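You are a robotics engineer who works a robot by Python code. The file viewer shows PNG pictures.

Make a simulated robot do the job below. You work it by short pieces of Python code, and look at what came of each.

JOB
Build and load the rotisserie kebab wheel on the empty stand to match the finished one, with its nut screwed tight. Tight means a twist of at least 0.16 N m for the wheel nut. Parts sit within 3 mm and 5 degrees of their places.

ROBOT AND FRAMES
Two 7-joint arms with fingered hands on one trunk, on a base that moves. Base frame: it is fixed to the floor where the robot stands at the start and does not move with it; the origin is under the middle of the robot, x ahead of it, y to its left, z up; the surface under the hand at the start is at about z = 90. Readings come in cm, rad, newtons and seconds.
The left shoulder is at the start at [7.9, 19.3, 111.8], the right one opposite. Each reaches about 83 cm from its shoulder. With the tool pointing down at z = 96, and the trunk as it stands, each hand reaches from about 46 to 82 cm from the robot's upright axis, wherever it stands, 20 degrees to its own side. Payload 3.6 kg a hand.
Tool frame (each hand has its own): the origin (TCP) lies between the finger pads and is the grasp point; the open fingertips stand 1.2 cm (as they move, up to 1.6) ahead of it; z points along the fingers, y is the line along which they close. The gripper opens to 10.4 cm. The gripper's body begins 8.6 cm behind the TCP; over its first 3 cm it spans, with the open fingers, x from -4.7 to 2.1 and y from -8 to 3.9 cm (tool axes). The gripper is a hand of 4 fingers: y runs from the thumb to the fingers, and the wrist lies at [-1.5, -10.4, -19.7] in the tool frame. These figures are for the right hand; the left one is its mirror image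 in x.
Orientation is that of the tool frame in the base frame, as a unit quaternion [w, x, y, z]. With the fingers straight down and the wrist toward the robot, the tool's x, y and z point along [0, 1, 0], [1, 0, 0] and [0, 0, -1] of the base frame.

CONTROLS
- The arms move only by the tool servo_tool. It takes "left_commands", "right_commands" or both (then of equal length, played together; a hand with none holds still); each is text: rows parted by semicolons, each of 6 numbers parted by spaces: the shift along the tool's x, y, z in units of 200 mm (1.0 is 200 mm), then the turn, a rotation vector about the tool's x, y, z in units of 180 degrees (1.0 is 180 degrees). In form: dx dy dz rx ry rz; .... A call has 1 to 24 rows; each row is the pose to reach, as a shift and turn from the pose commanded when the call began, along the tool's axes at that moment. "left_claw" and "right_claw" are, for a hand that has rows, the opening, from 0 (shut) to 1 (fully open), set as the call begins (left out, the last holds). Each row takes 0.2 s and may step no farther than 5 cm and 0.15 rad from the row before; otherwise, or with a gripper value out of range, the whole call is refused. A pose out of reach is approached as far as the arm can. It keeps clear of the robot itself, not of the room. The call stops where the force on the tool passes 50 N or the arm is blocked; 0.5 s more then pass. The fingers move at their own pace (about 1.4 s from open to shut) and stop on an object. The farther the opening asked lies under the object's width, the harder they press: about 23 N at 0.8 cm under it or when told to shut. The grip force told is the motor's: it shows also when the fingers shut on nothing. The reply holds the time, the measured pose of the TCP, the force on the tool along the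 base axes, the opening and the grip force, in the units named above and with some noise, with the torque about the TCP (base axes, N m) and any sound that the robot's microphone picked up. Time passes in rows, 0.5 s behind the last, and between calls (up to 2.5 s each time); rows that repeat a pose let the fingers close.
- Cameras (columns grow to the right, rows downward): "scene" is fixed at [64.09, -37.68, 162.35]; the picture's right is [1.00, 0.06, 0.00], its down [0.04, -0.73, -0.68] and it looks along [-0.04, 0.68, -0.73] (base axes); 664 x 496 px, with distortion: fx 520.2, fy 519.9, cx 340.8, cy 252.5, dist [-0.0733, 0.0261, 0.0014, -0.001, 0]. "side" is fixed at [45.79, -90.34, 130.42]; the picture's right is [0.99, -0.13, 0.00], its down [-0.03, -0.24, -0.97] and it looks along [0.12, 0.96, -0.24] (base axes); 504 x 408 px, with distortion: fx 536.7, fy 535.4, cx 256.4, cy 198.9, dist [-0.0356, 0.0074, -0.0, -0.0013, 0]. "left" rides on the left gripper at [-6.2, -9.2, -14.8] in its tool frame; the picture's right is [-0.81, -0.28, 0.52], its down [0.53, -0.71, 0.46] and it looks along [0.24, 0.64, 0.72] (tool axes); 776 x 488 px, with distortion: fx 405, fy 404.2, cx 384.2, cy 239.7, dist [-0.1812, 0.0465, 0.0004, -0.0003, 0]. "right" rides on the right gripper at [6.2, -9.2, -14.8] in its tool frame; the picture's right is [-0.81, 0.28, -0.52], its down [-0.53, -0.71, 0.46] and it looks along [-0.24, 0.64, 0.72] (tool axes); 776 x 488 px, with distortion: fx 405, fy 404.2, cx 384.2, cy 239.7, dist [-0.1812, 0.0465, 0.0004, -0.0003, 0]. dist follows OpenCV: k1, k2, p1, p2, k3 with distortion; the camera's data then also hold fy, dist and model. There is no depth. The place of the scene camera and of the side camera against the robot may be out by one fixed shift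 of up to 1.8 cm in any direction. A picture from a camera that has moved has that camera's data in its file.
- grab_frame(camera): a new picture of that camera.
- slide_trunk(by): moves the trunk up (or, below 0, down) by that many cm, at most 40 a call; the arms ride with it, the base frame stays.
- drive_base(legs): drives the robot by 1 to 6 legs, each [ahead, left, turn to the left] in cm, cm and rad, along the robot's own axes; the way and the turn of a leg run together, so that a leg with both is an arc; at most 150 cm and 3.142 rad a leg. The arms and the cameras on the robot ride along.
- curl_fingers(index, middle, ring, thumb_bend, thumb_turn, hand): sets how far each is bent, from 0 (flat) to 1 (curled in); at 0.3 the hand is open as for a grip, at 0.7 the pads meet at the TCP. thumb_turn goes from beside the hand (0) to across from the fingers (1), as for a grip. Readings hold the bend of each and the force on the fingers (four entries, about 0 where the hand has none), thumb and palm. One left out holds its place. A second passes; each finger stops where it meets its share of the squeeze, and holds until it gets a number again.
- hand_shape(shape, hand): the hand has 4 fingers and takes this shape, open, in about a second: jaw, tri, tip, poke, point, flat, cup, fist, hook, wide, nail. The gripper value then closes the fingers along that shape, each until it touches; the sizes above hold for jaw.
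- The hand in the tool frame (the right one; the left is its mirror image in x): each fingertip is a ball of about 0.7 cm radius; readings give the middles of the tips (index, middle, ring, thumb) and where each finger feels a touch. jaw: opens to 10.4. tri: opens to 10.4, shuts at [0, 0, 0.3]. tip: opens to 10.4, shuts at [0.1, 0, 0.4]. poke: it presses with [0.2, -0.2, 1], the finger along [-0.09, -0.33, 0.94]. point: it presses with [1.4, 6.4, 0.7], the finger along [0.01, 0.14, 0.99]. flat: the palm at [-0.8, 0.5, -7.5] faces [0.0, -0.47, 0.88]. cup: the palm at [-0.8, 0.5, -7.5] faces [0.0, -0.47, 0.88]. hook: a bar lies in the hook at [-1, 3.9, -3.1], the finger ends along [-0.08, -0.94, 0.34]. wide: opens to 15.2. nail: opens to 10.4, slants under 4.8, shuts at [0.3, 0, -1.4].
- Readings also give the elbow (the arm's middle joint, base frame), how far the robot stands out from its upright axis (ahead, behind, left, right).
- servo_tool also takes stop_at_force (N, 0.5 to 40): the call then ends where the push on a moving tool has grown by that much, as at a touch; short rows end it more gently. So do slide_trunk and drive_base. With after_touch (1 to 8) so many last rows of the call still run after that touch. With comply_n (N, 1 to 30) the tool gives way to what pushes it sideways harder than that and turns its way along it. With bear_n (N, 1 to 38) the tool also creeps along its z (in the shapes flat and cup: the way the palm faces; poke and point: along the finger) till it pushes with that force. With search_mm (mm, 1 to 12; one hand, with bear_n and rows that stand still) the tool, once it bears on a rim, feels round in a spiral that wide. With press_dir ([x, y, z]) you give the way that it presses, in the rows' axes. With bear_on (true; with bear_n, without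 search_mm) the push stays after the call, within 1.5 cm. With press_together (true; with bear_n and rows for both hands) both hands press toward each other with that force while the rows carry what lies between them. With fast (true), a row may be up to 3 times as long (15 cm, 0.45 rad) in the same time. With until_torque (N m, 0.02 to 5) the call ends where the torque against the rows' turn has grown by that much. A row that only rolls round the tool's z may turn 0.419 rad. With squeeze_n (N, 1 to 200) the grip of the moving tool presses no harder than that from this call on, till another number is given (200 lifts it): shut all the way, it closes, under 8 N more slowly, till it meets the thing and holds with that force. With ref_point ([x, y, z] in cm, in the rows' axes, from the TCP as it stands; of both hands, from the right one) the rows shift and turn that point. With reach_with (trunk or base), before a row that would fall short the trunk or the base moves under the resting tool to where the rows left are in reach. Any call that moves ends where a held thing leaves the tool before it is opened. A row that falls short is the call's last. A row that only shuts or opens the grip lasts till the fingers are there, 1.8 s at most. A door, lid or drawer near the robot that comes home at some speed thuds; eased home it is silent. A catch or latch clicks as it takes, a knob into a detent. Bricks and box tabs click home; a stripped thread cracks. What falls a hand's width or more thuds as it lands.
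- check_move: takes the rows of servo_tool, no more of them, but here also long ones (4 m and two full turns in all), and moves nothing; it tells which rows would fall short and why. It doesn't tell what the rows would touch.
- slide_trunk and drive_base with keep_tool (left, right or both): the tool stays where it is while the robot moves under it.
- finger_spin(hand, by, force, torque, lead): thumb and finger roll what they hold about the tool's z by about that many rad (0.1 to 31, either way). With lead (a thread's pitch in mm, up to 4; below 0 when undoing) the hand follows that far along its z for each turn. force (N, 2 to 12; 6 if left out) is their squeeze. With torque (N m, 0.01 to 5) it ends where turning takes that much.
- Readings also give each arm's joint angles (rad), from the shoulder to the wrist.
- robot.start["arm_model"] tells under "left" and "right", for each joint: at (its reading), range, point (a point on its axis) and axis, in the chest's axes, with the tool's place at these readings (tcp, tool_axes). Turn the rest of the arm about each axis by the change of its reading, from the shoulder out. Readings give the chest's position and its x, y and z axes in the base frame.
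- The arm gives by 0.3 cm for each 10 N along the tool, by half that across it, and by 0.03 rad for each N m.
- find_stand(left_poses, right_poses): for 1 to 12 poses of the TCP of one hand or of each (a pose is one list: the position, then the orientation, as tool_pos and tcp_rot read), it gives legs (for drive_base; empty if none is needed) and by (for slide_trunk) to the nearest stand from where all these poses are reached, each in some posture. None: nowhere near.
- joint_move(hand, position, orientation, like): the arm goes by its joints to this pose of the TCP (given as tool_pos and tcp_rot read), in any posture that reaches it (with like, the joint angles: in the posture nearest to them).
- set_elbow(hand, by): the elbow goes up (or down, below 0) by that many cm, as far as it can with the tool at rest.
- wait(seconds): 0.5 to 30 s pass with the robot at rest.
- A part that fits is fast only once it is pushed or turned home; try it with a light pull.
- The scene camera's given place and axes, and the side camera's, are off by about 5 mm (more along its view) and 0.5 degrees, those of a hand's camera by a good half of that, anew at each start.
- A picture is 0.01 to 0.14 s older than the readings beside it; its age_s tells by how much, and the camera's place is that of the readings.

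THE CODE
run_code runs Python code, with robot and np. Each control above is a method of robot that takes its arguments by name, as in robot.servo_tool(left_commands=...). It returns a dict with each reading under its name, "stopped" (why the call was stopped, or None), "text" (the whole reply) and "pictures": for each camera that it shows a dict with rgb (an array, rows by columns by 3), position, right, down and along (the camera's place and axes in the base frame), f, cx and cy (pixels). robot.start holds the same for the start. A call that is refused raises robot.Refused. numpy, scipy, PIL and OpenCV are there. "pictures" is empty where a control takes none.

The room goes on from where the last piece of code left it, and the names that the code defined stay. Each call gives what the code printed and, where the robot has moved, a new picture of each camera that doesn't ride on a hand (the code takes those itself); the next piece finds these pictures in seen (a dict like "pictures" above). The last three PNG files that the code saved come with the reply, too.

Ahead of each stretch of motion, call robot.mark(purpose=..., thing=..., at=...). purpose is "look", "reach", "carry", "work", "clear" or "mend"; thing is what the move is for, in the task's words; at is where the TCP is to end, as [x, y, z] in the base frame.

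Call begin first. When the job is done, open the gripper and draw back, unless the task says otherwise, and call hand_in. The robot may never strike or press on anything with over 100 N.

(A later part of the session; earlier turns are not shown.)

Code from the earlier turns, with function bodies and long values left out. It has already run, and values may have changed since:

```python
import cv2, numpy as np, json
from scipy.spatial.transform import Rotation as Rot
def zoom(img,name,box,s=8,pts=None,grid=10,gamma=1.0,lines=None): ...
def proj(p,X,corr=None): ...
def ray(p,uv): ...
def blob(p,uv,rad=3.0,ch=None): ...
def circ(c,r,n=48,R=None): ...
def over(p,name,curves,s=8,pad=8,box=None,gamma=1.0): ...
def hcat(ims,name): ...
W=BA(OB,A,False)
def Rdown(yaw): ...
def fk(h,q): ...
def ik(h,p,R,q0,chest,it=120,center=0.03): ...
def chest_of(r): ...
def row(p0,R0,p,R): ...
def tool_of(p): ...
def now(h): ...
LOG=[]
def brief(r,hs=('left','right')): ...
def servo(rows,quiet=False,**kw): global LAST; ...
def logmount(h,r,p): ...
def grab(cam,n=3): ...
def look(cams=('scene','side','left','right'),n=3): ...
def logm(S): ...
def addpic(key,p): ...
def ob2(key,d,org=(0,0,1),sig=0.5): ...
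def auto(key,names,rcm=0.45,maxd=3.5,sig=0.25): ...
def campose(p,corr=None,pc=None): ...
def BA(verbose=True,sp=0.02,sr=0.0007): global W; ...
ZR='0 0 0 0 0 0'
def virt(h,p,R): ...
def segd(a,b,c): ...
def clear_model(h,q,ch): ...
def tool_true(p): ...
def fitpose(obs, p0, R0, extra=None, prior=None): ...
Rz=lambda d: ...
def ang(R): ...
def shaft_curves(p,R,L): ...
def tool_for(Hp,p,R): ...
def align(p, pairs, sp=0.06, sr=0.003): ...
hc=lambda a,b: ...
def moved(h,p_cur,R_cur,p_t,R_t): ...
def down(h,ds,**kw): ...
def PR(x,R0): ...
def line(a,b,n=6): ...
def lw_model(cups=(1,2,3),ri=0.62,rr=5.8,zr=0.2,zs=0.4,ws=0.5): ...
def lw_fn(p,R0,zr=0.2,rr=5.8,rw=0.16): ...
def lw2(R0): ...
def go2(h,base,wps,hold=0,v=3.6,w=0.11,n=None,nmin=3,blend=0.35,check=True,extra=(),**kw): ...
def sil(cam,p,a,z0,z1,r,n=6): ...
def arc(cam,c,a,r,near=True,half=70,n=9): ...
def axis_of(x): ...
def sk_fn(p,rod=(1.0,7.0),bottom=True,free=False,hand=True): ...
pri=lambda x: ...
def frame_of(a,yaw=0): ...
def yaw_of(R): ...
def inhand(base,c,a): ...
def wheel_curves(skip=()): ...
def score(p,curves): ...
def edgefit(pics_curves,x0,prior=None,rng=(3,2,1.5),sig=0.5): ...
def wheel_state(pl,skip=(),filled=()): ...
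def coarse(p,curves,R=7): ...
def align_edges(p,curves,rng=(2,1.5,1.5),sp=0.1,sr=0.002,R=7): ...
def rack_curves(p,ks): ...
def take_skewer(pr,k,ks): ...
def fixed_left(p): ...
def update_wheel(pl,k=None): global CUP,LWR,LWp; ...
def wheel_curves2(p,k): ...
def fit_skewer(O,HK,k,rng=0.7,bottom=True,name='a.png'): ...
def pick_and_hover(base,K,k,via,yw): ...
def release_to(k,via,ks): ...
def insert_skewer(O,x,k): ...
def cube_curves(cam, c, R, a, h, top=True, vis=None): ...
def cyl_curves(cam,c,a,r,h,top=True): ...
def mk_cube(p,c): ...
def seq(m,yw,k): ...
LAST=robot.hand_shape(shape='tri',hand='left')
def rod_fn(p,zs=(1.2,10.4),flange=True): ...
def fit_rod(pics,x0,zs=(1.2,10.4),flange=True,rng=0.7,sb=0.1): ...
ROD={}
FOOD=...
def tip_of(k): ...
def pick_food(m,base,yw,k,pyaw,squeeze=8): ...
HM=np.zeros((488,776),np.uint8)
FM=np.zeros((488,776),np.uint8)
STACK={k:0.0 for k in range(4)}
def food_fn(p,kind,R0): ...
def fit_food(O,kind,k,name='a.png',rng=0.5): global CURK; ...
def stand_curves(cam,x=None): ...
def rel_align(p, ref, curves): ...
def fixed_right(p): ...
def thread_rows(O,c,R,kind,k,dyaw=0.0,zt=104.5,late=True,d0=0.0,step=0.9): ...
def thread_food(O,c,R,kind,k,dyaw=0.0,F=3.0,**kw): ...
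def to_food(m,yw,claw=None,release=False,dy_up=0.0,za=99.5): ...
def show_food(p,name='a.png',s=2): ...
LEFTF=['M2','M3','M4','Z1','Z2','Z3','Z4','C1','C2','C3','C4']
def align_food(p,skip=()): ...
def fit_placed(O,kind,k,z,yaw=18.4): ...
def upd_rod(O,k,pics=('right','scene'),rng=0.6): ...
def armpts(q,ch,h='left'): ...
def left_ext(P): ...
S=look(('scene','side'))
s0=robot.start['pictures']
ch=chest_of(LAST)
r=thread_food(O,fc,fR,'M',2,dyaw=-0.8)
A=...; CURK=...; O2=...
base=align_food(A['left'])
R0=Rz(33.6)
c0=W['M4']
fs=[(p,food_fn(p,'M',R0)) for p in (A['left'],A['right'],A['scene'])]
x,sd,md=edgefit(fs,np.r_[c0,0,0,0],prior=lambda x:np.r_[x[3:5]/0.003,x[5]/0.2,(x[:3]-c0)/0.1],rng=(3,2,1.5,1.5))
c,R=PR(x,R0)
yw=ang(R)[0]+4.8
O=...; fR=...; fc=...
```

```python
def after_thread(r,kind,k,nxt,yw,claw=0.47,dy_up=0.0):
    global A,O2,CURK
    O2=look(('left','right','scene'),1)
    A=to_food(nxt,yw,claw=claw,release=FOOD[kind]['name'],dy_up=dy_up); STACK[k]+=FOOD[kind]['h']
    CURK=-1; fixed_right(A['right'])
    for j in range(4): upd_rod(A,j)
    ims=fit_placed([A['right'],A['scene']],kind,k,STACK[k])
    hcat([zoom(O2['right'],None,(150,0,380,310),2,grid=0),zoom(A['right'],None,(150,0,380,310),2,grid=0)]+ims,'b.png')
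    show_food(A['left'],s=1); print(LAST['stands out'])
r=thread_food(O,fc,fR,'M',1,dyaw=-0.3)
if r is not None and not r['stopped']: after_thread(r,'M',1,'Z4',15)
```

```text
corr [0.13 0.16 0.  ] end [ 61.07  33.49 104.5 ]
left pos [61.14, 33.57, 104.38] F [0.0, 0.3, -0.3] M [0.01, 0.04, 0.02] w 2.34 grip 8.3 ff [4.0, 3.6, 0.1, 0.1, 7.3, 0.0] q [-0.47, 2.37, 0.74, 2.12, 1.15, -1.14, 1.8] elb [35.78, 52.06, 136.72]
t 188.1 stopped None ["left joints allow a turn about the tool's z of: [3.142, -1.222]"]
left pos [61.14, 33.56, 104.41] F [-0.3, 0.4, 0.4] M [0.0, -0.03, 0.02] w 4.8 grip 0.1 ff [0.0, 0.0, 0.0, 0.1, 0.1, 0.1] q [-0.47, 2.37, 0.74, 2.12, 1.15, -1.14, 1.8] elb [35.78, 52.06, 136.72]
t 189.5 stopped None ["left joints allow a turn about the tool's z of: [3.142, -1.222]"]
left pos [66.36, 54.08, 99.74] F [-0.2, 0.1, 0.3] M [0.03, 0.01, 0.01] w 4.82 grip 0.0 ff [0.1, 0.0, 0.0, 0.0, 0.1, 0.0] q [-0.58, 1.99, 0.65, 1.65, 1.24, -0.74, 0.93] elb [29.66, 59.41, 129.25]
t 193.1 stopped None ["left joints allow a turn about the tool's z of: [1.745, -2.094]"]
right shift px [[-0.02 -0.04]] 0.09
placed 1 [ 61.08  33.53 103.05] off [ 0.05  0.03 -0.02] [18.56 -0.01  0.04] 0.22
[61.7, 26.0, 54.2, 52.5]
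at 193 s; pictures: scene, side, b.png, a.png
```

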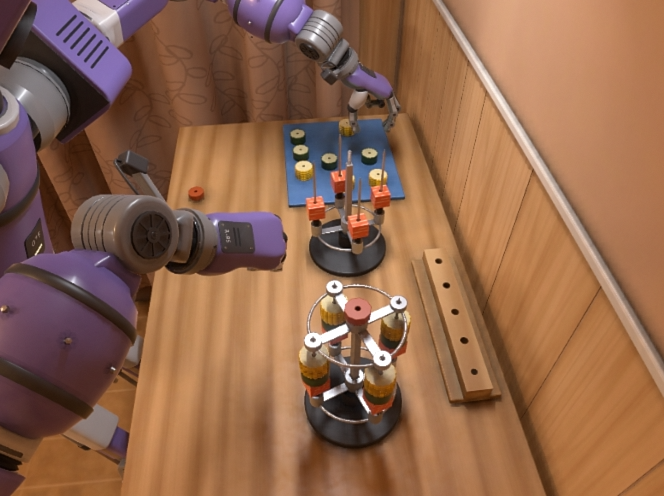

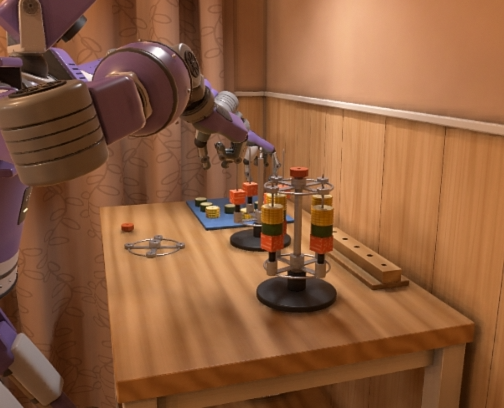

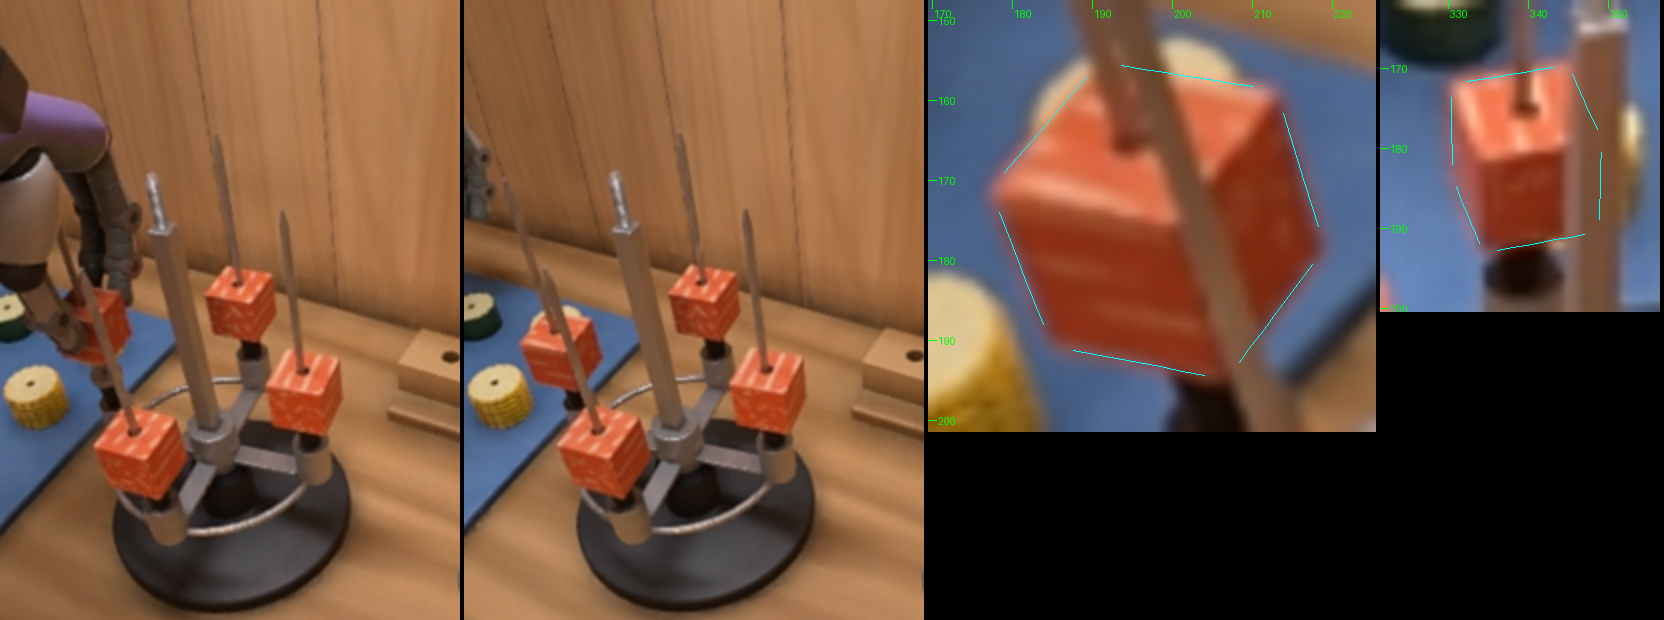

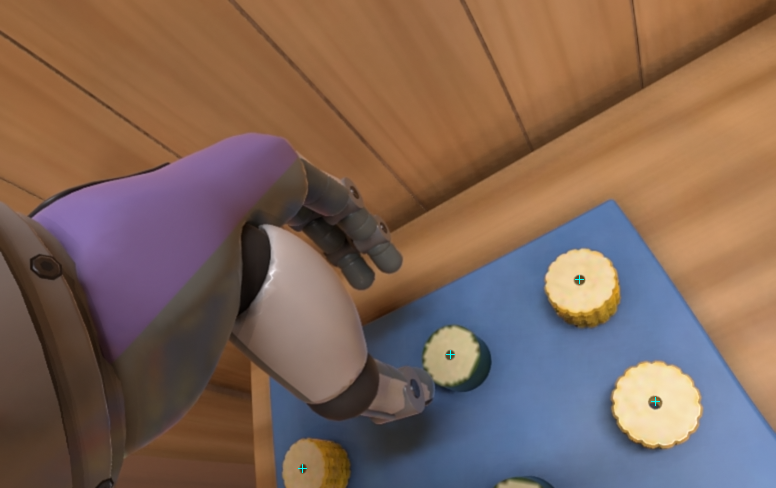

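```python
def pick_food(m,base,yw,k,pyaw,squeeze=8):
    f=FOOD[m[0]]; c=W[m]; pg=np.array([c[0],c[1],c[2]-f['dz']])+Rdown(yw)@[-0.0,0.08,0]; Rg=Rdown(yw); t=tip_of(k)
    robot.mark(purpose='reach',thing=f['name'],at=pg.tolist())
    r=go2('left',base,[(pg+[0,0,2.5],Rg),(pg,Rg)],v=1.8,hold=1,blend=0.25)
    if r is None or r['stopped']: return None
    print('stands',LAST['stands out'])
    G0=grab('left',2)
    robot.mark(purpose='carry',thing=f['name'],at=[t[0],t[1],max(104.5,100.3+STACK[k]+f['h']-f['dz'])])
    r=servo({'left':[ZR,ZR]},left_claw=0.0,squeeze_n=squeeze); print(LAST['left_fingertips'],LAST.get('left_touch'))
    if abs(LAST['left_width']-f['w'])>0.95: print('odd width'); return None
    G1=grab('left',2)
    zh=t[2]+1.1+f['h']-f['dz']; zc=112.6+1.3+f['h']-f['dz']; d=t[:2]-pg[:2]; L=np.linalg.norm(d)
    s=np.linspace(0,1,50); dist=np.linalg.norm(pg[:2]+s[:,None]*d-W['stand'][:2],axis=1); s1=s[np.argmax(dist<12.0)]
    p1=np.r_[pg[:2]+s1*d,zc]
    wps=[(pg+[0,0,6],Rg),(p1+[0,0,0.5],Rdown(yw+(pyaw-yw)*0.7)),([t[0],t[1],zc+0.3],Rdown(pyaw)),([t[0],t[1],zh],Rdown(pyaw))]
    r=go2('left',(pg,Rg),wps,v=3.4,hold=1,blend=0.25)
    O=look(('left','right','scene')); O['G0'],O['G1']=G0,G1; logm(O)
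    return O
base=align_food(A['left']); print(base[0],yaw_of(base[1]))
O=pick_food('Z4',base,15,3,13); LEFTF.remove('Z4')
fc,fR=fit_food(O,'Z',3)
```

```text
aligned on ['C2', 'C3', 'C4'] max res 0.62 [ 0.003 -0.028 -0.009 -0.    -0.001 -0.001]
[66.454 54.073 99.76 ] 14.916630146641909
left pos [66.55, 53.93, 92.75] F [-0.7, 0.3, -0.2] M [0.01, 0.02, 0.01] w 4.82 grip 0.0 ff [0.1, 0.0, 0.0, 0.1, 0.0, 0.1] q [-0.77, 2.04, 0.63, 1.6, 1.07, -0.57, 1.12] elb [31.87, 58.57, 127.66]
t 194.7 stopped None ["left joints allow a turn about the tool's z of: [0.175, -1.92]"]
stands [61.8, 26.0, 53.7, 52.5]
left pos [66.56, 53.91, 92.66] F [0.1, 0.3, 0.0] M [0.03, -0.01, -0.02] w 2.9 grip 7.8 ff [3.3, 3.8, 0.0, 0.0, 7.0, 0.1] q [-0.77, 2.04, 0.64, 1.6, 1.07, -0.57, 1.13] elb [31.87, 58.57, 127.66]
t 196.2 stopped None ["left joints allow a turn about the tool's z of: [0.175, -1.92]"]
[[-0.88, 1.88, 0.41], [0.89, 2.07, 0.41], [2.5, -0.67, -5.92], [0.0, -2.39, 0.34]] [[-0.6, 1.36, 0.37], [0.65, 1.45, 0.45], None, [-0.02, -1.95, 0.27]]
left pos [64.6, 22.45, 114.74] F [-0.2, 0.2, -0.3] M [0.0, 0.03, -0.02] w 2.85 grip 7.7 ff [3.6, 4.2, 0.1, 0.0, 7.4, 0.0] q [-0.57, 2.55, 1.18, 1.87, 1.39, -1.31, 1.51] elb [39.45, 46.49, 137.74]
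t 200.0 stopped None ["left joints allow a turn about the tool's z of: [1.92, -0.175]"]
right shift px [[-0.06  1.  ]] 0.12
left align (array([2.5, 4.5]), array([-0.033, -0.156,  0.126,  0.002,  0.   ,  0.001]), 0.31) rods [0.19, 0.21, 0.17, 0.12]
food [ 64.503  22.499 115.151] [12.74  0.97 -1.13] 0.45 c-c0 [-0.021 -0.045  0.071] bottom-tip [-0.199  0.091  1.269] rod tilt [-0.001 -0.005]
at 200 s; pictures: scene, side, a.png
```

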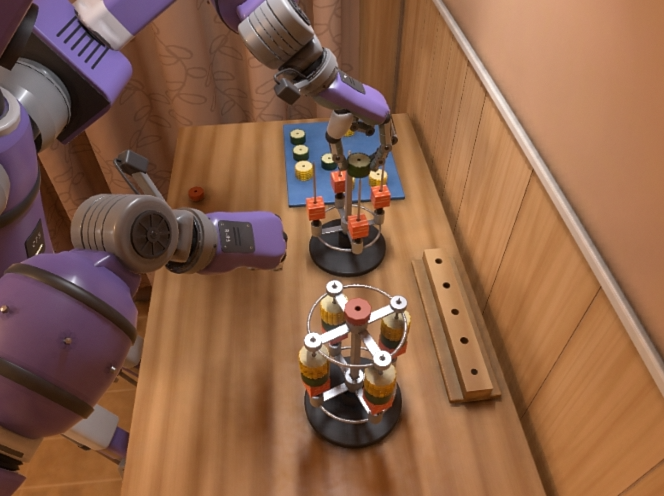

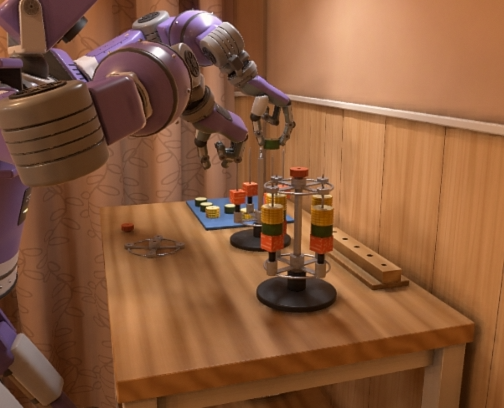

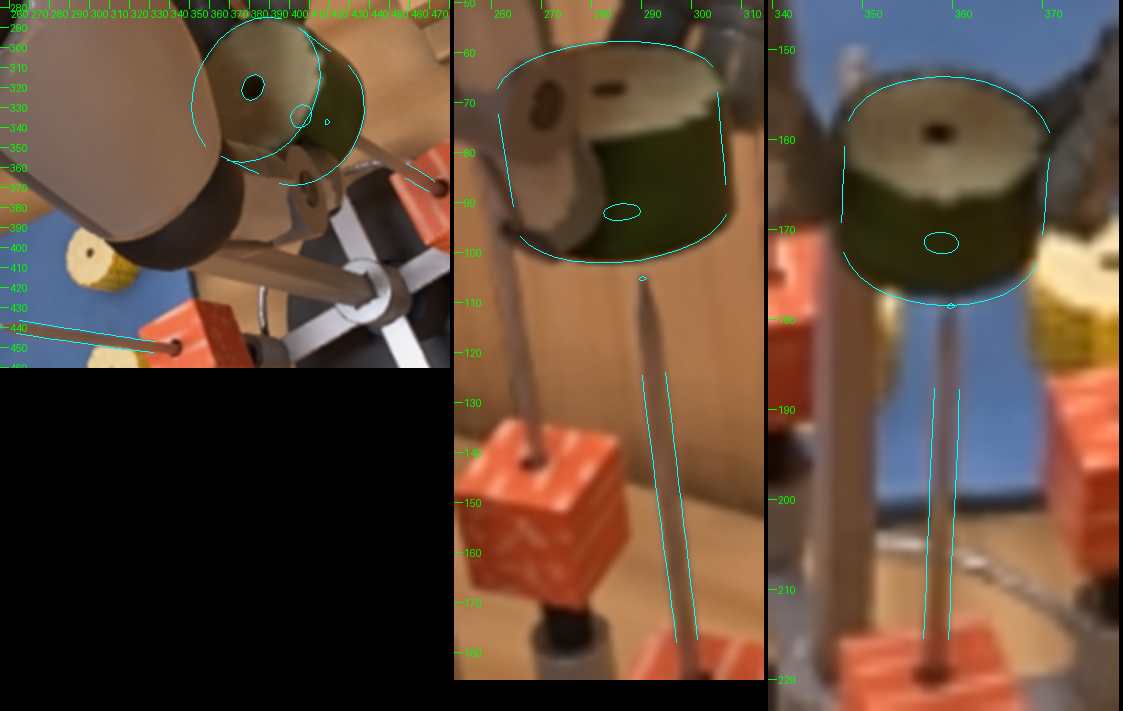

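```python
def food_fn(p,kind,R0,hole=False):
    cam=campose(p)[0]; f=FOOD[kind]
    def fn(x):
        c,R=PR(x,R0)
        cv=cube_curves(cam,c,R,2.71,f['h'],top=False) if kind=='M' else cyl_curves(cam,c,R[:,2],f['w']/2,f['h'],top=False)
        if p['cam']=='left' or hole: cv+=[(circ(c,0.29,24 if p['cam']=='left' else 12,R),0)]
        return cv
    return fn
def fit_food(O,kind,k,name='a.png'):
    global CURK; CURK=k
    pr,ps,pl=fixed_right(O['right']),O['scene'],O['left']; f=FOOD[kind]; mds=[]
    for j in range(4):
        fs,md=upd_rod(O,j); mds.append(md)
        if j==k: fsk=fs
    pl['pc']=np.zeros(6); pl['mask']=HM; cam=campose(pl)[0]; wc=[]
    for j in range(4):
        c,a=ROD[j][:3],axis_of(ROD[j]); wc+=sil(cam,c,a,STACK[j]+0.6,10.4 if j!=k else max(STACK[j]+2.0,5.5),0.2,14)
    vis=lambda P:(lambda uv:(uv[:,0]>2)&(uv[:,0]<773)&(uv[:,1]>2)&(uv[:,1]<485)&(HM[np.clip(uv[:,1].astype(int),0,487),np.clip(uv[:,0].astype(int),0,775)]==0))(proj(pl,P))
    wc=[(c[vis(c)],0) for c,_ in wc if vis(c).sum()>=3]; pl['mask']=FM
    tp,tR=tool_true(pl); R0=tR@Rdown(0).T
    uv=blob(pl,proj(pl,tp+tR@[0,-0.15,-f['dz']])[0],14); uv=blob(pl,uv,10)
    o,d=ray(pl,uv); d=d[0]; t=((tp-o)@tR[:,2]-f['dz'])/(d@tR[:,2]); c0=o+t*d
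    f2=[(p,food_fn(p,kind,R0)) for p in (pr,ps)]; g=np.arange(-.3,.31,.1)
    x0=max((np.r_[c0+[a,b,cz],0,0,0] for a in g for b in g for cz in (-.15,0,.15)),key=lambda x:sum(score(p,gg(x)) for p,gg in f2)-0*np.linalg.norm(x[:3]-c0))
    x2,sd,md2=edgefit(f2,x0,prior=lambda x:np.r_[x[3:5]/0.005,x[5]/0.001,(x[:3]-c0)/0.3],rng=(2,1.5,1.5))
    # joint fit: the left picture may shift (x[6:9]) against the room
    fl=food_fn(pl,kind,R0)
    def fnl(x): return [(c-x[6:9],pol) for c,pol in fl(x[:6])+wc]
    fs=[(pl,fnl)]+[(p,(lambda gg:(lambda x:gg(x[:6])))(gg)) for p,gg in f2]
    x,sd,md=edgefit(fs,np.r_[x2,x2[:3]-c0],prior=lambda x:np.r_[x[3:5]/0.005,x[5]/0.001,(x[:3]-x[6:9]-c0)/0.1,x[6:9]/0.12],rng=(3,2,1.5,1.5))
    c,R=PR(x,R0); b=c-R[:,2]*f['h']; t=tip_of(k); O['base']=(tp+x[6:9],tR)
    print('rods',mds,'2cam',x2[:3].round(2),md2,'joint',c.round(2),ang(R),md,'left shift',x[6:9].round(2),'in hand',(tR.T@(c-x[6:9]-tp)).round(2),'tool tilt',ang(R0)[1:])
    print('bottom-tip',(b-t).round(2),'rod tilt',ROD[k][3:5].round(3))
    mk=[circ(t,0.06,8),circ(b,0.29,16,R),circ(c,0.29,16,R)]
    hcat([over(pl,None,[q for q,_ in fnl(x)]+[m-x[6:9] for m in mk],2),over(pr,None,[q for q,_ in f2[0][1](x[:6])+fsk[0][1](ROD[k])]+mk,6),over(ps,None,[q for q,_ in f2[1][1](x[:6])+fsk[1][1](ROD[k])]+mk,11)],name)
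    return c,R
def thread_rows(O,c,R,kind,k,dyaw=0.0,zt=104.5,late=True,d0=0.0,step=0.9):
    f=FOOD[kind]; base=O['base']; tp,tR=base
    H=(tR.T@(c-tp),tR.T@R); a=axis_of(ROD[k]); o=ROD[k][:3]
    Rg=frame_of(a,0)@frame_of(R[:,2],0).T@R
    on=lambda z:o+a*(z-o[2])/a[2]
    ztop=max(zt+(c[2]-tp[2]),o[2]+STACK[k]+f['h']+0.15)
    z0=c[2]; zt_=tip_of(k)[2]+f['h']; gap=z0-zt_
    zs=[z0-0.2*gap,z0-0.5*gap,zt_+0.1,zt_-0.35,zt_-0.8]
    zs+=list(np.linspace(zs[-1],ztop,int(np.ceil((zs[-1]-ztop)/step))+1)[1:])
    n=len(zs); fr=np.clip((np.arange(n)-5)/max(n-7,1),0,1) if late else np.clip((np.arange(n)+1)/2,0,1)
    PP=[tool_for(H,on(z),Rot.from_rotvec(a*np.radians(d0+(dyaw-d0)*u)).as_matrix()@Rg) for z,u in zip(zs,fr)]
    return [row(*base,p,Rr) for p,Rr in PP],PP,on(z0)-c
fc,fR=fit_food(O,'Z',3)
```

```text
right shift px [[-0.06  1.  ]] 0.12
rods [0.19, 0.2, 0.17, 0.12] 2cam [ 64.34  22.62 115.14] 0.38 joint [ 64.36  22.37 115.23] [12.83  0.02 -0.71] 0.33 left shift [ 0.1  -0.11  0.08] in hand [ 0.11 -0.13 -0.49] tool tilt [-0.24 -0.49]
bottom-tip [-0.31 -0.03  1.35] rod tilt [-0.001 -0.005]
at 200 s; pictures: a.png
```

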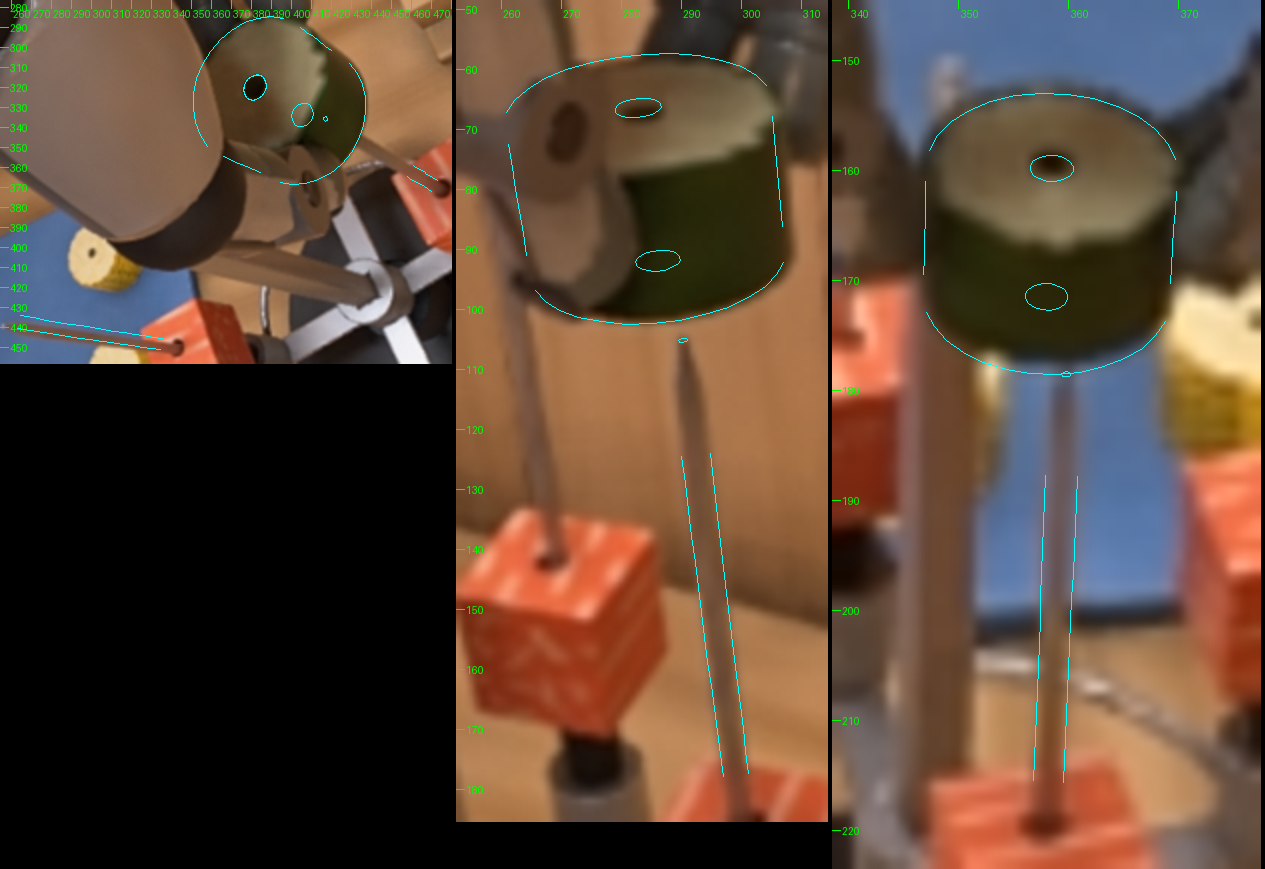

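```python
pr,ps,pl=O['right'],O['scene'],O['left']
ur=blob(pr,blob(pr,proj(pr,fc)[0],4.5),4); us=blob(ps,blob(ps,proj(ps,fc)[0],3),2.8); ul=blob(pl,blob(pl,proj(pl,fc)[0],12),10)
print(ur,us,ul)
def tri_rays(L):
    A_=np.zeros((3,3)); b=np.zeros(3)
    for (o,d),w in L:
        d=np.ravel(d); d=d/np.linalg.norm(d); M=(np.eye(3)-np.outer(d,d))*w*w; A_+=M; b+=M@o
    X=np.linalg.solve(A_,b); return X,[round(float(np.linalg.norm(np.cross(X-o,np.ravel(d)/np.linalg.norm(d)))),3) for (o,d),w in L]
print(tri_rays([(ray(pr,ur),1),(ray(ps,us),0.6)]))
pl['pc']=np.zeros(6); print(tri_rays([(ray(pr,ur),1),(ray(ps,us),0.6),(ray(pl,ul),1)]))
print(tip_of(3))
hcat([zoom(pl,None,(230,270,500,488),4,pts=[ul]+[proj(pl,W[m])[0] for m in LEFTF],lines=[proj(pl,line(ROD[j][:3]+axis_of(ROD[j])*2.7,tip_of(j),8)) for j in range(4)]),zoom(pr,None,(255,50,315,130),10,pts=[ur,proj(pr,tip_of(3))[0]])],'a.png')
print([k for k in W])
```

```text
[283.449  67.395] [358.469 159.344] [381.844 320.569]
(array([ 64.361,  22.349, 115.198]), [0.038, 0.106])
(array([ 64.315,  22.419, 115.174]), [0.103, 0.089, 0.099])
[ 64.666  22.366 111.732]
['Z1', 'Z2', 'Z3', 'Z4', 'C1', 'C2', 'C3', 'C4', 'M1', 'stand', 'tNL', 'tNR', 'tFL', 'nut', 'T0', 'Txm', 'Txp', 'Typ', 'Tym', 'B0', 'Bxm', 'Bxp', 'Byp', 'Bym', 'Rnut', 'K1', 'K2', 'K3', 'K4', 'Stop', 'K2t', 'K3t', 'K4t', 'rk1', 'rk2', 'rk5', 'Ra', 'Rb', 'K1t', 'Rc', 'Rd', 'M2', 'M3', 'M4']
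at 200 s; pictures: a.png
```

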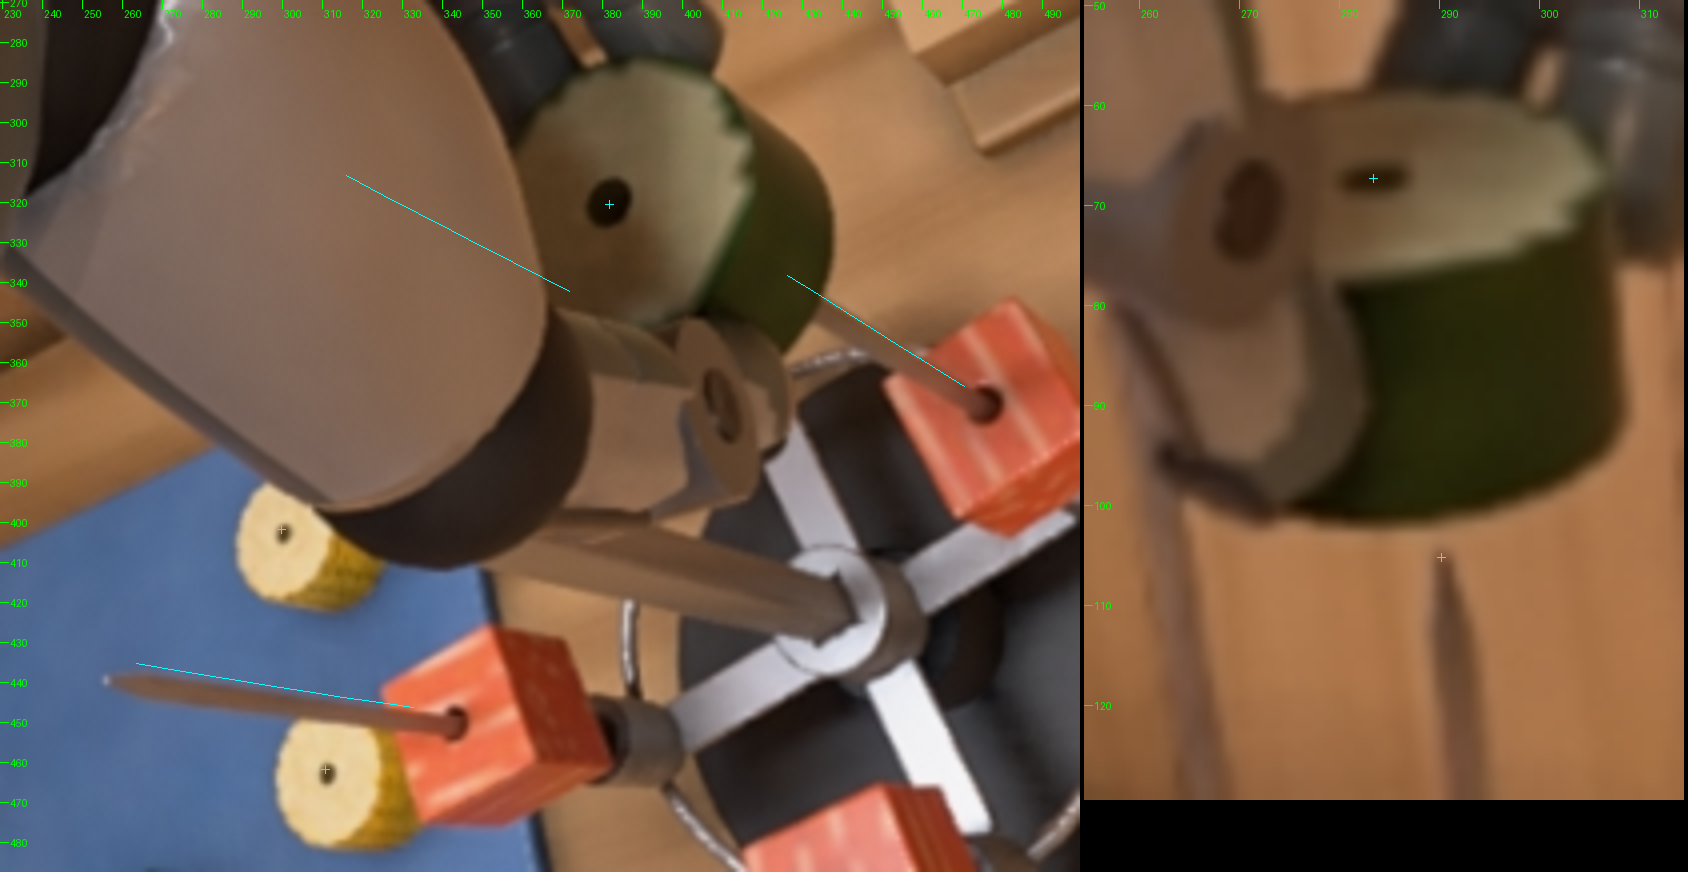

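```python
c_=np.array([64.42,22.40,115.19]); O['base']=(O['base'][0]+c_-fc,O['base'][1])
r=thread_food(O,c_,fR,'Z',3)
if r is not None and not r['stopped']: after_thread(r,'Z',3,'Z1',10)
```

```text
corr [ 0.24 -0.05  0.  ] end [ 64.82  22.32 104.81]
left pos [64.82, 22.37, 104.75] F [-0.2, 0.1, -0.3] M [0.04, 0.02, -0.01] w 2.67 grip 7.9 ff [3.6, 3.5, 0.0, 0.1, 7.1, 0.0] q [-0.79, 2.55, 1.14, 1.93, 1.13, -1.27, 1.66] elb [42.13, 46.69, 132.38]
t 204.6 stopped None ["left joints allow a turn about the tool's z of: [2.094, -0.175]"]
left pos [64.82, 22.38, 104.78] F [0.5, -0.3, 0.2] M [-0.01, 0.01, -0.02] w 4.86 grip 0.0 ff [0.0, 0.1, 0.0, 0.0, 0.0, 0.0] q [-0.79, 2.55, 1.14, 1.93, 1.13, -1.27, 1.66] elb [42.13, 46.69, 132.38]
t 206.0 stopped None ["left joints allow a turn about the tool's z of: [2.094, -0.175]"]
left pos [49.74, 60.38, 99.61] F [-0.1, 0.4, 0.1] M [0.01, -0.01, 0.0] w 4.86 grip 0.2 ff [0.0, 0.0, 0.0, 0.0, 0.0, 0.0] q [-0.61, 1.22, 1.04, 2.04, 1.18, -1.05, 0.39] elb [10.31, 61.8, 117.15]
t 210.4 stopped None ["left joints allow a turn about the tool's z of: [3.142, -2.618]"]
right shift px [[-0.18  0.56]] 0.09
placed 3 [ 64.66  22.44 105.14] off [-0.01  0.06 -0.01] [18.4   0.09 -0.11] 0.32
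[46.1, 26.0, 57.5, 52.5]
at 210 s; pictures: scene, side, b.png, a.png
```

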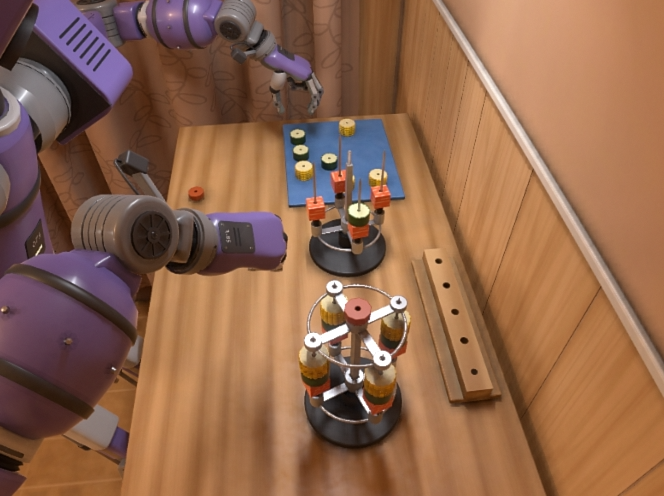

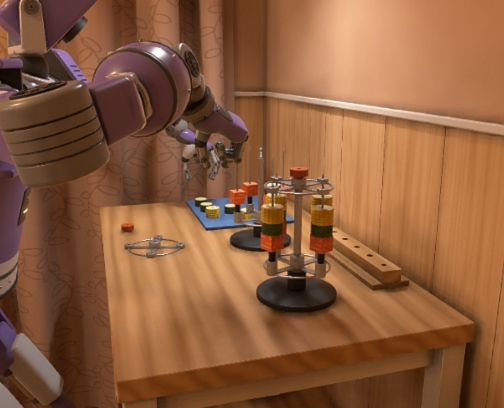

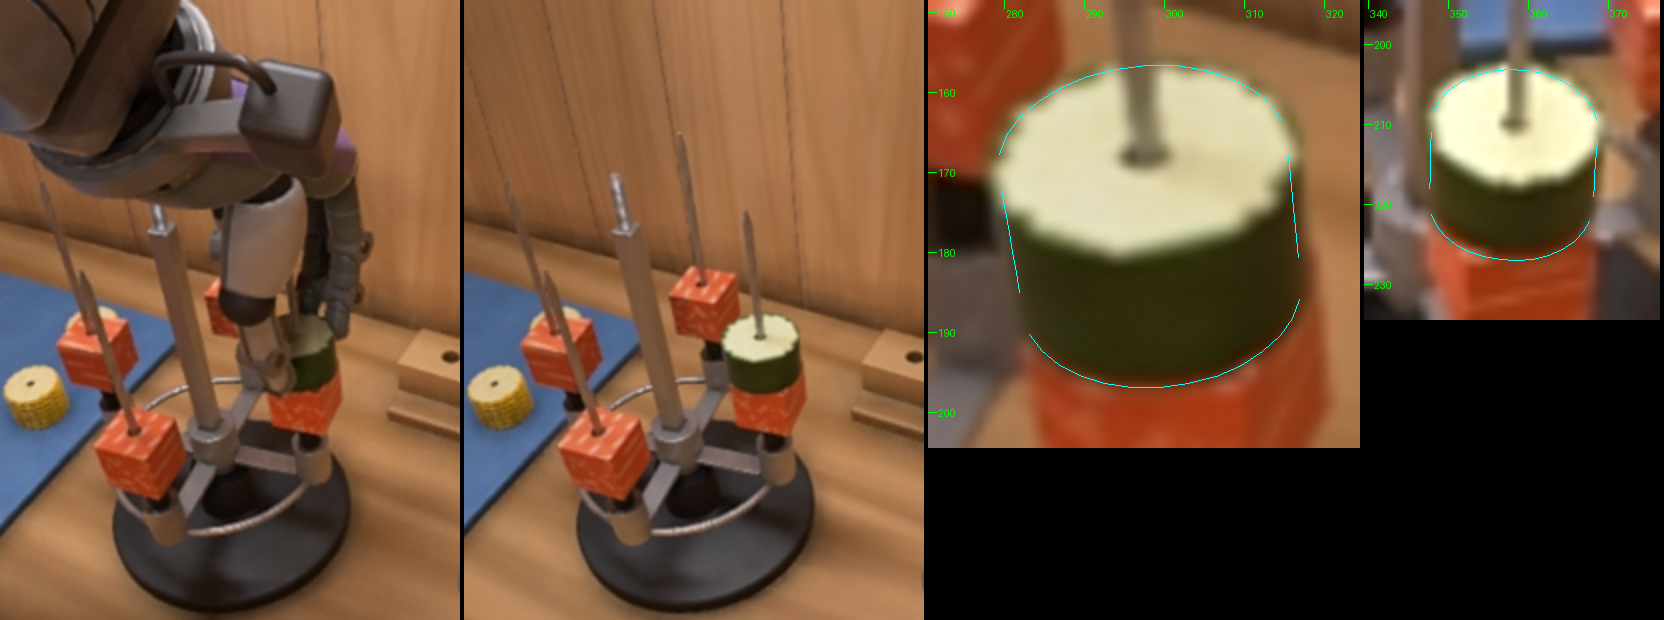

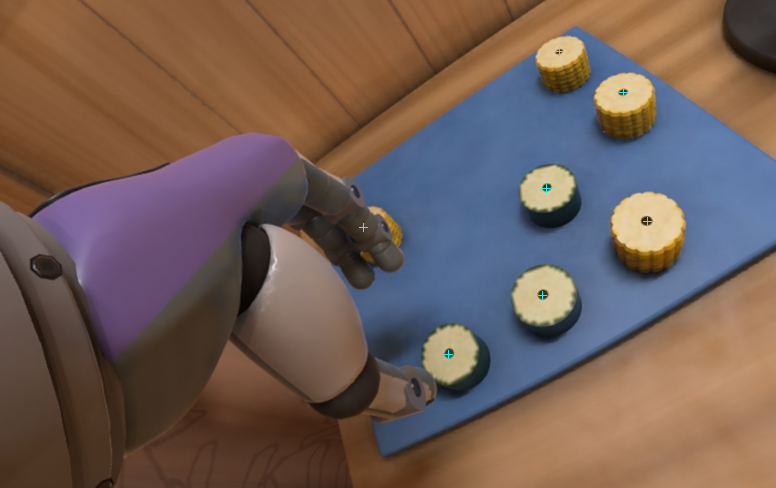

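```python
FOOD['Z']['h']=2.08; STACK[3]=4.82
def hole_check(O,c,k):
    pr,ps=O['right'],O['scene']
    ur=blob(pr,blob(pr,proj(pr,c)[0],4.5),4); us=blob(ps,blob(ps,proj(ps,c)[0],3),2.8)
    X,res=tri_rays([(ray(pr,ur),1),(ray(ps,us),0.6)]); print('hole by 2 cams',X.round(2),res,'minus fit',(X-c).round(2)); return X
base=align_food(A['left']); print(base[0],yaw_of(base[1]))
O=pick_food('Z1',base,10,1,12); LEFTF.remove('Z1')
fc,fR=fit_food(O,'Z',1); X=hole_check(O,fc,1)
```

```text
aligned on ['Z2', 'Z3', 'C1', 'C2', 'C3'] max res 0.49 [-0.02   0.033 -0.047 -0.    -0.     0.001]
[49.873 60.346 99.593] 10.021044806516285
left pos [49.9, 60.1, 92.84] F [1.1, -0.1, -0.6] M [-0.02, -0.02, -0.03] w 4.86 grip 0.0 ff [0.0, 0.0, 0.0, 0.1, 0.0, 0.1] q [-0.67, 1.25, 0.85, 1.98, 1.05, -0.83, 0.47] elb [10.82, 61.73, 117.69]
t 212.1 stopped None ["left joints allow a turn about the tool's z of: [3.142, -2.618]"]
stands [46.1, 26.0, 57.9, 52.5]
left pos [49.89, 60.09, 92.85] F [-1.2, 0.1, 0.5] M [0.01, -0.01, 0.0] w 2.91 grip 7.5 ff [4.8, 3.1, 0.0, 0.0, 7.6, 0.1] q [-0.67, 1.25, 0.85, 1.98, 1.05, -0.83, 0.47] elb [10.96, 61.71, 117.43]
t 213.6 stopped None ["left joints allow a turn about the tool's z of: [3.142, -2.618]"]
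[[-0.9, 1.82, 0.27], [0.87, 2.08, 0.35], [2.53, -0.73, -5.8], [-0.07, -2.36, 0.3]] [[-0.65, 1.51, 0.42], [0.68, 1.51, 0.28], None, [0.07, -1.75, 0.31]]
left pos [61.02, 33.2, 114.68] F [0.3, 0.2, 0.1] M [0.0, -0.02, 0.03] w 2.78 grip 8.0 ff [4.7, 3.0, 0.0, 0.0, 7.5, 0.0] q [-0.54, 2.17, 1.19, 2.06, 1.34, -1.36, 1.31] elb [32.85, 55.61, 133.91]
t 217.6 stopped None ["left joints allow a turn about the tool's z of: [2.618, -1.222]"]
right shift px [[-0.13  0.81]] 0.09
rods [0.15, 0.18, 0.23, 0.2] 2cam [ 60.94  33.16 115.02] 0.26 joint [ 60.9   33.2  115.01] [12.16  0.29 -0.16] 0.28 left shift [ 0.   -0.09  0.08] in hand [-0.01 -0.05 -0.33] tool tilt [0.17 0.14]
bottom-tip [-0.1  -0.18  1.13] rod tilt [-0.003 -0.01 ]
hole by 2 cams [ 60.95  33.24 115.  ] [0.016, 0.046] minus fit [ 0.05  0.04 -0.01]
at 218 s; pictures: scene, side, a.png
```

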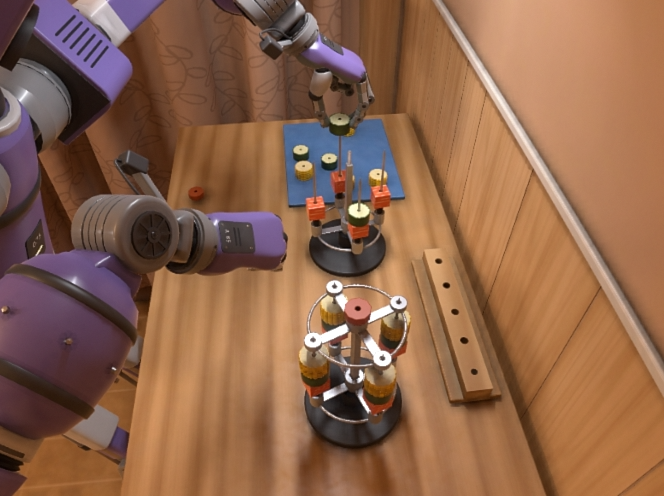

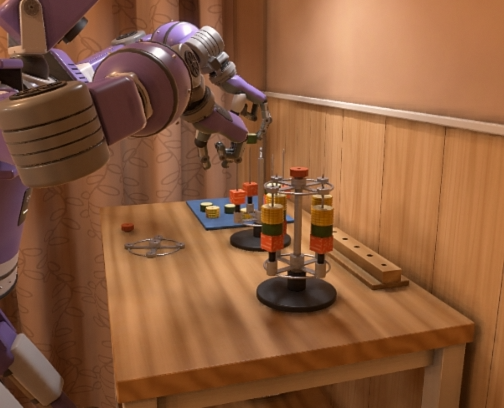

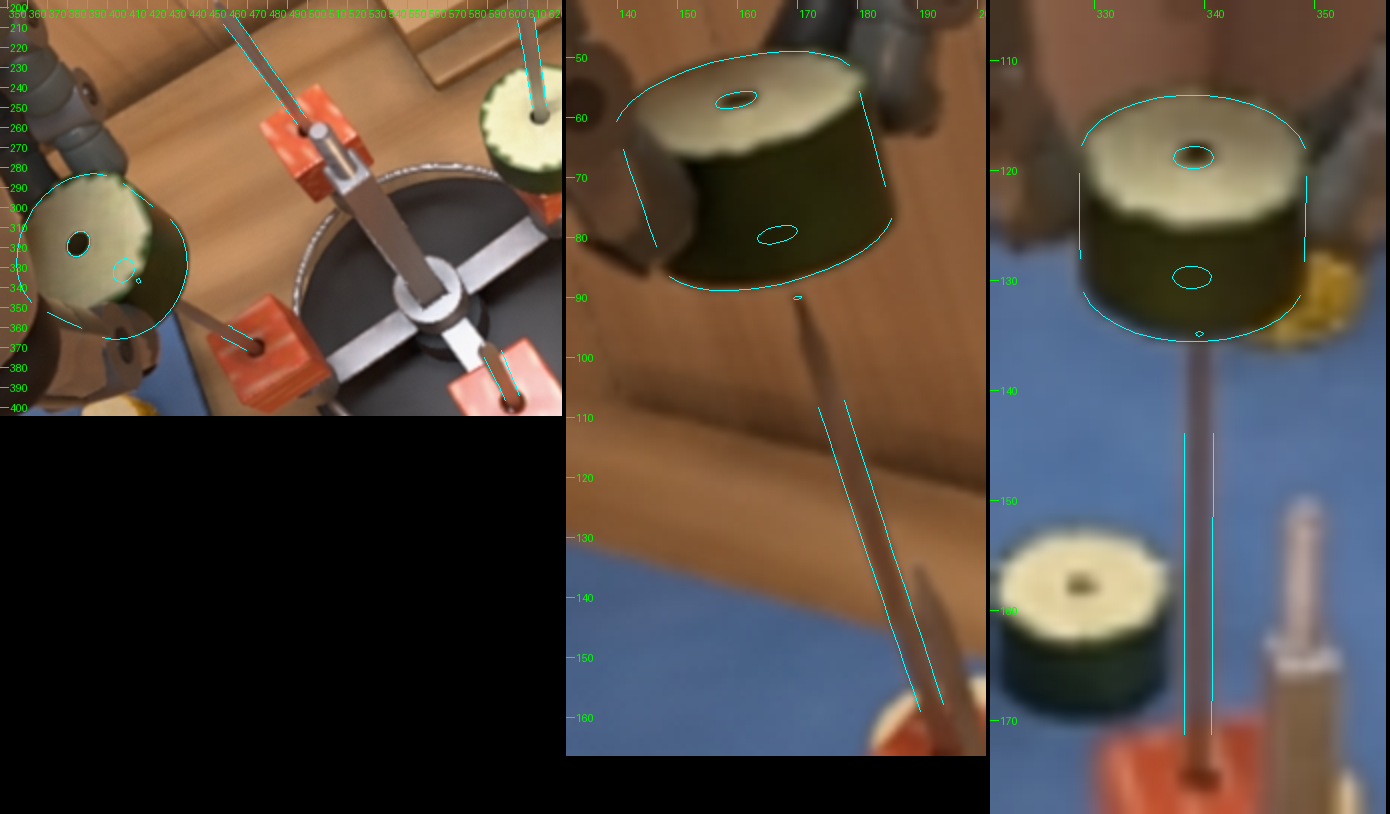

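```python
def mix(O,c,X,w=0.4):
    c_=c+w*(X-c); O['base']=(O['base'][0]+c_-c,O['base'][1]); return c_
r=thread_food(O,mix(O,fc,X),fR,'Z',1)
if r is not None and not r['stopped']: after_thread(r,'Z',1,'Z3',-42)
```

```text
corr [0.07 0.12 0.  ] end [ 61.06  33.47 104.97]
left pos [61.16, 33.5, 104.99] F [0.2, 0.1, -0.5] M [0.02, -0.01, -0.03] w 2.65 grip 8.1 ff [4.8, 2.7, 0.1, 0.1, 7.6, 0.1] q [-0.7, 2.16, 1.07, 2.14, 1.08, -1.24, 1.47] elb [34.68, 56.17, 130.17]
t 222.1 stopped None ["left joints allow a turn about the tool's z of: [2.967, -1.396]"]
left pos [61.13, 33.5, 104.99] F [0.3, -1.1, 0.6] M [-0.03, 0.02, -0.01] w 4.89 grip 0.1 ff [0.1, 0.0, 0.0, 0.0, 0.0, 0.0] q [-0.7, 2.16, 1.07, 2.14, 1.08, -1.24, 1.47] elb [34.68, 56.17, 130.17]
t 223.6 stopped None ["left joints allow a turn about the tool's z of: [2.967, -1.396]"]
left pos [57.94, 51.48, 99.41] F [0.7, -0.2, -0.2] M [0.0, -0.01, -0.03] w 4.93 grip 0.1 ff [0.0, 0.0, 0.1, 0.1, 0.0, 0.0] q [-0.78, 1.68, 1.0, 1.67, 2.01, -0.86, -0.71] elb [22.62, 62.22, 123.86]
t 227.4 stopped None ["left joints allow a turn about the tool's z of: [2.443, -3.316]"]
right shift px [[-0.13  0.54]] 0.11
placed 1 [ 61.05  33.63 105.09] off [ 0.03  0.15 -0.06] [18.4   0.13 -0.02] 0.3
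[52.8, 26.0, 58.3, 52.5]
at 227 s; pictures: scene, side, b.png, a.png
```

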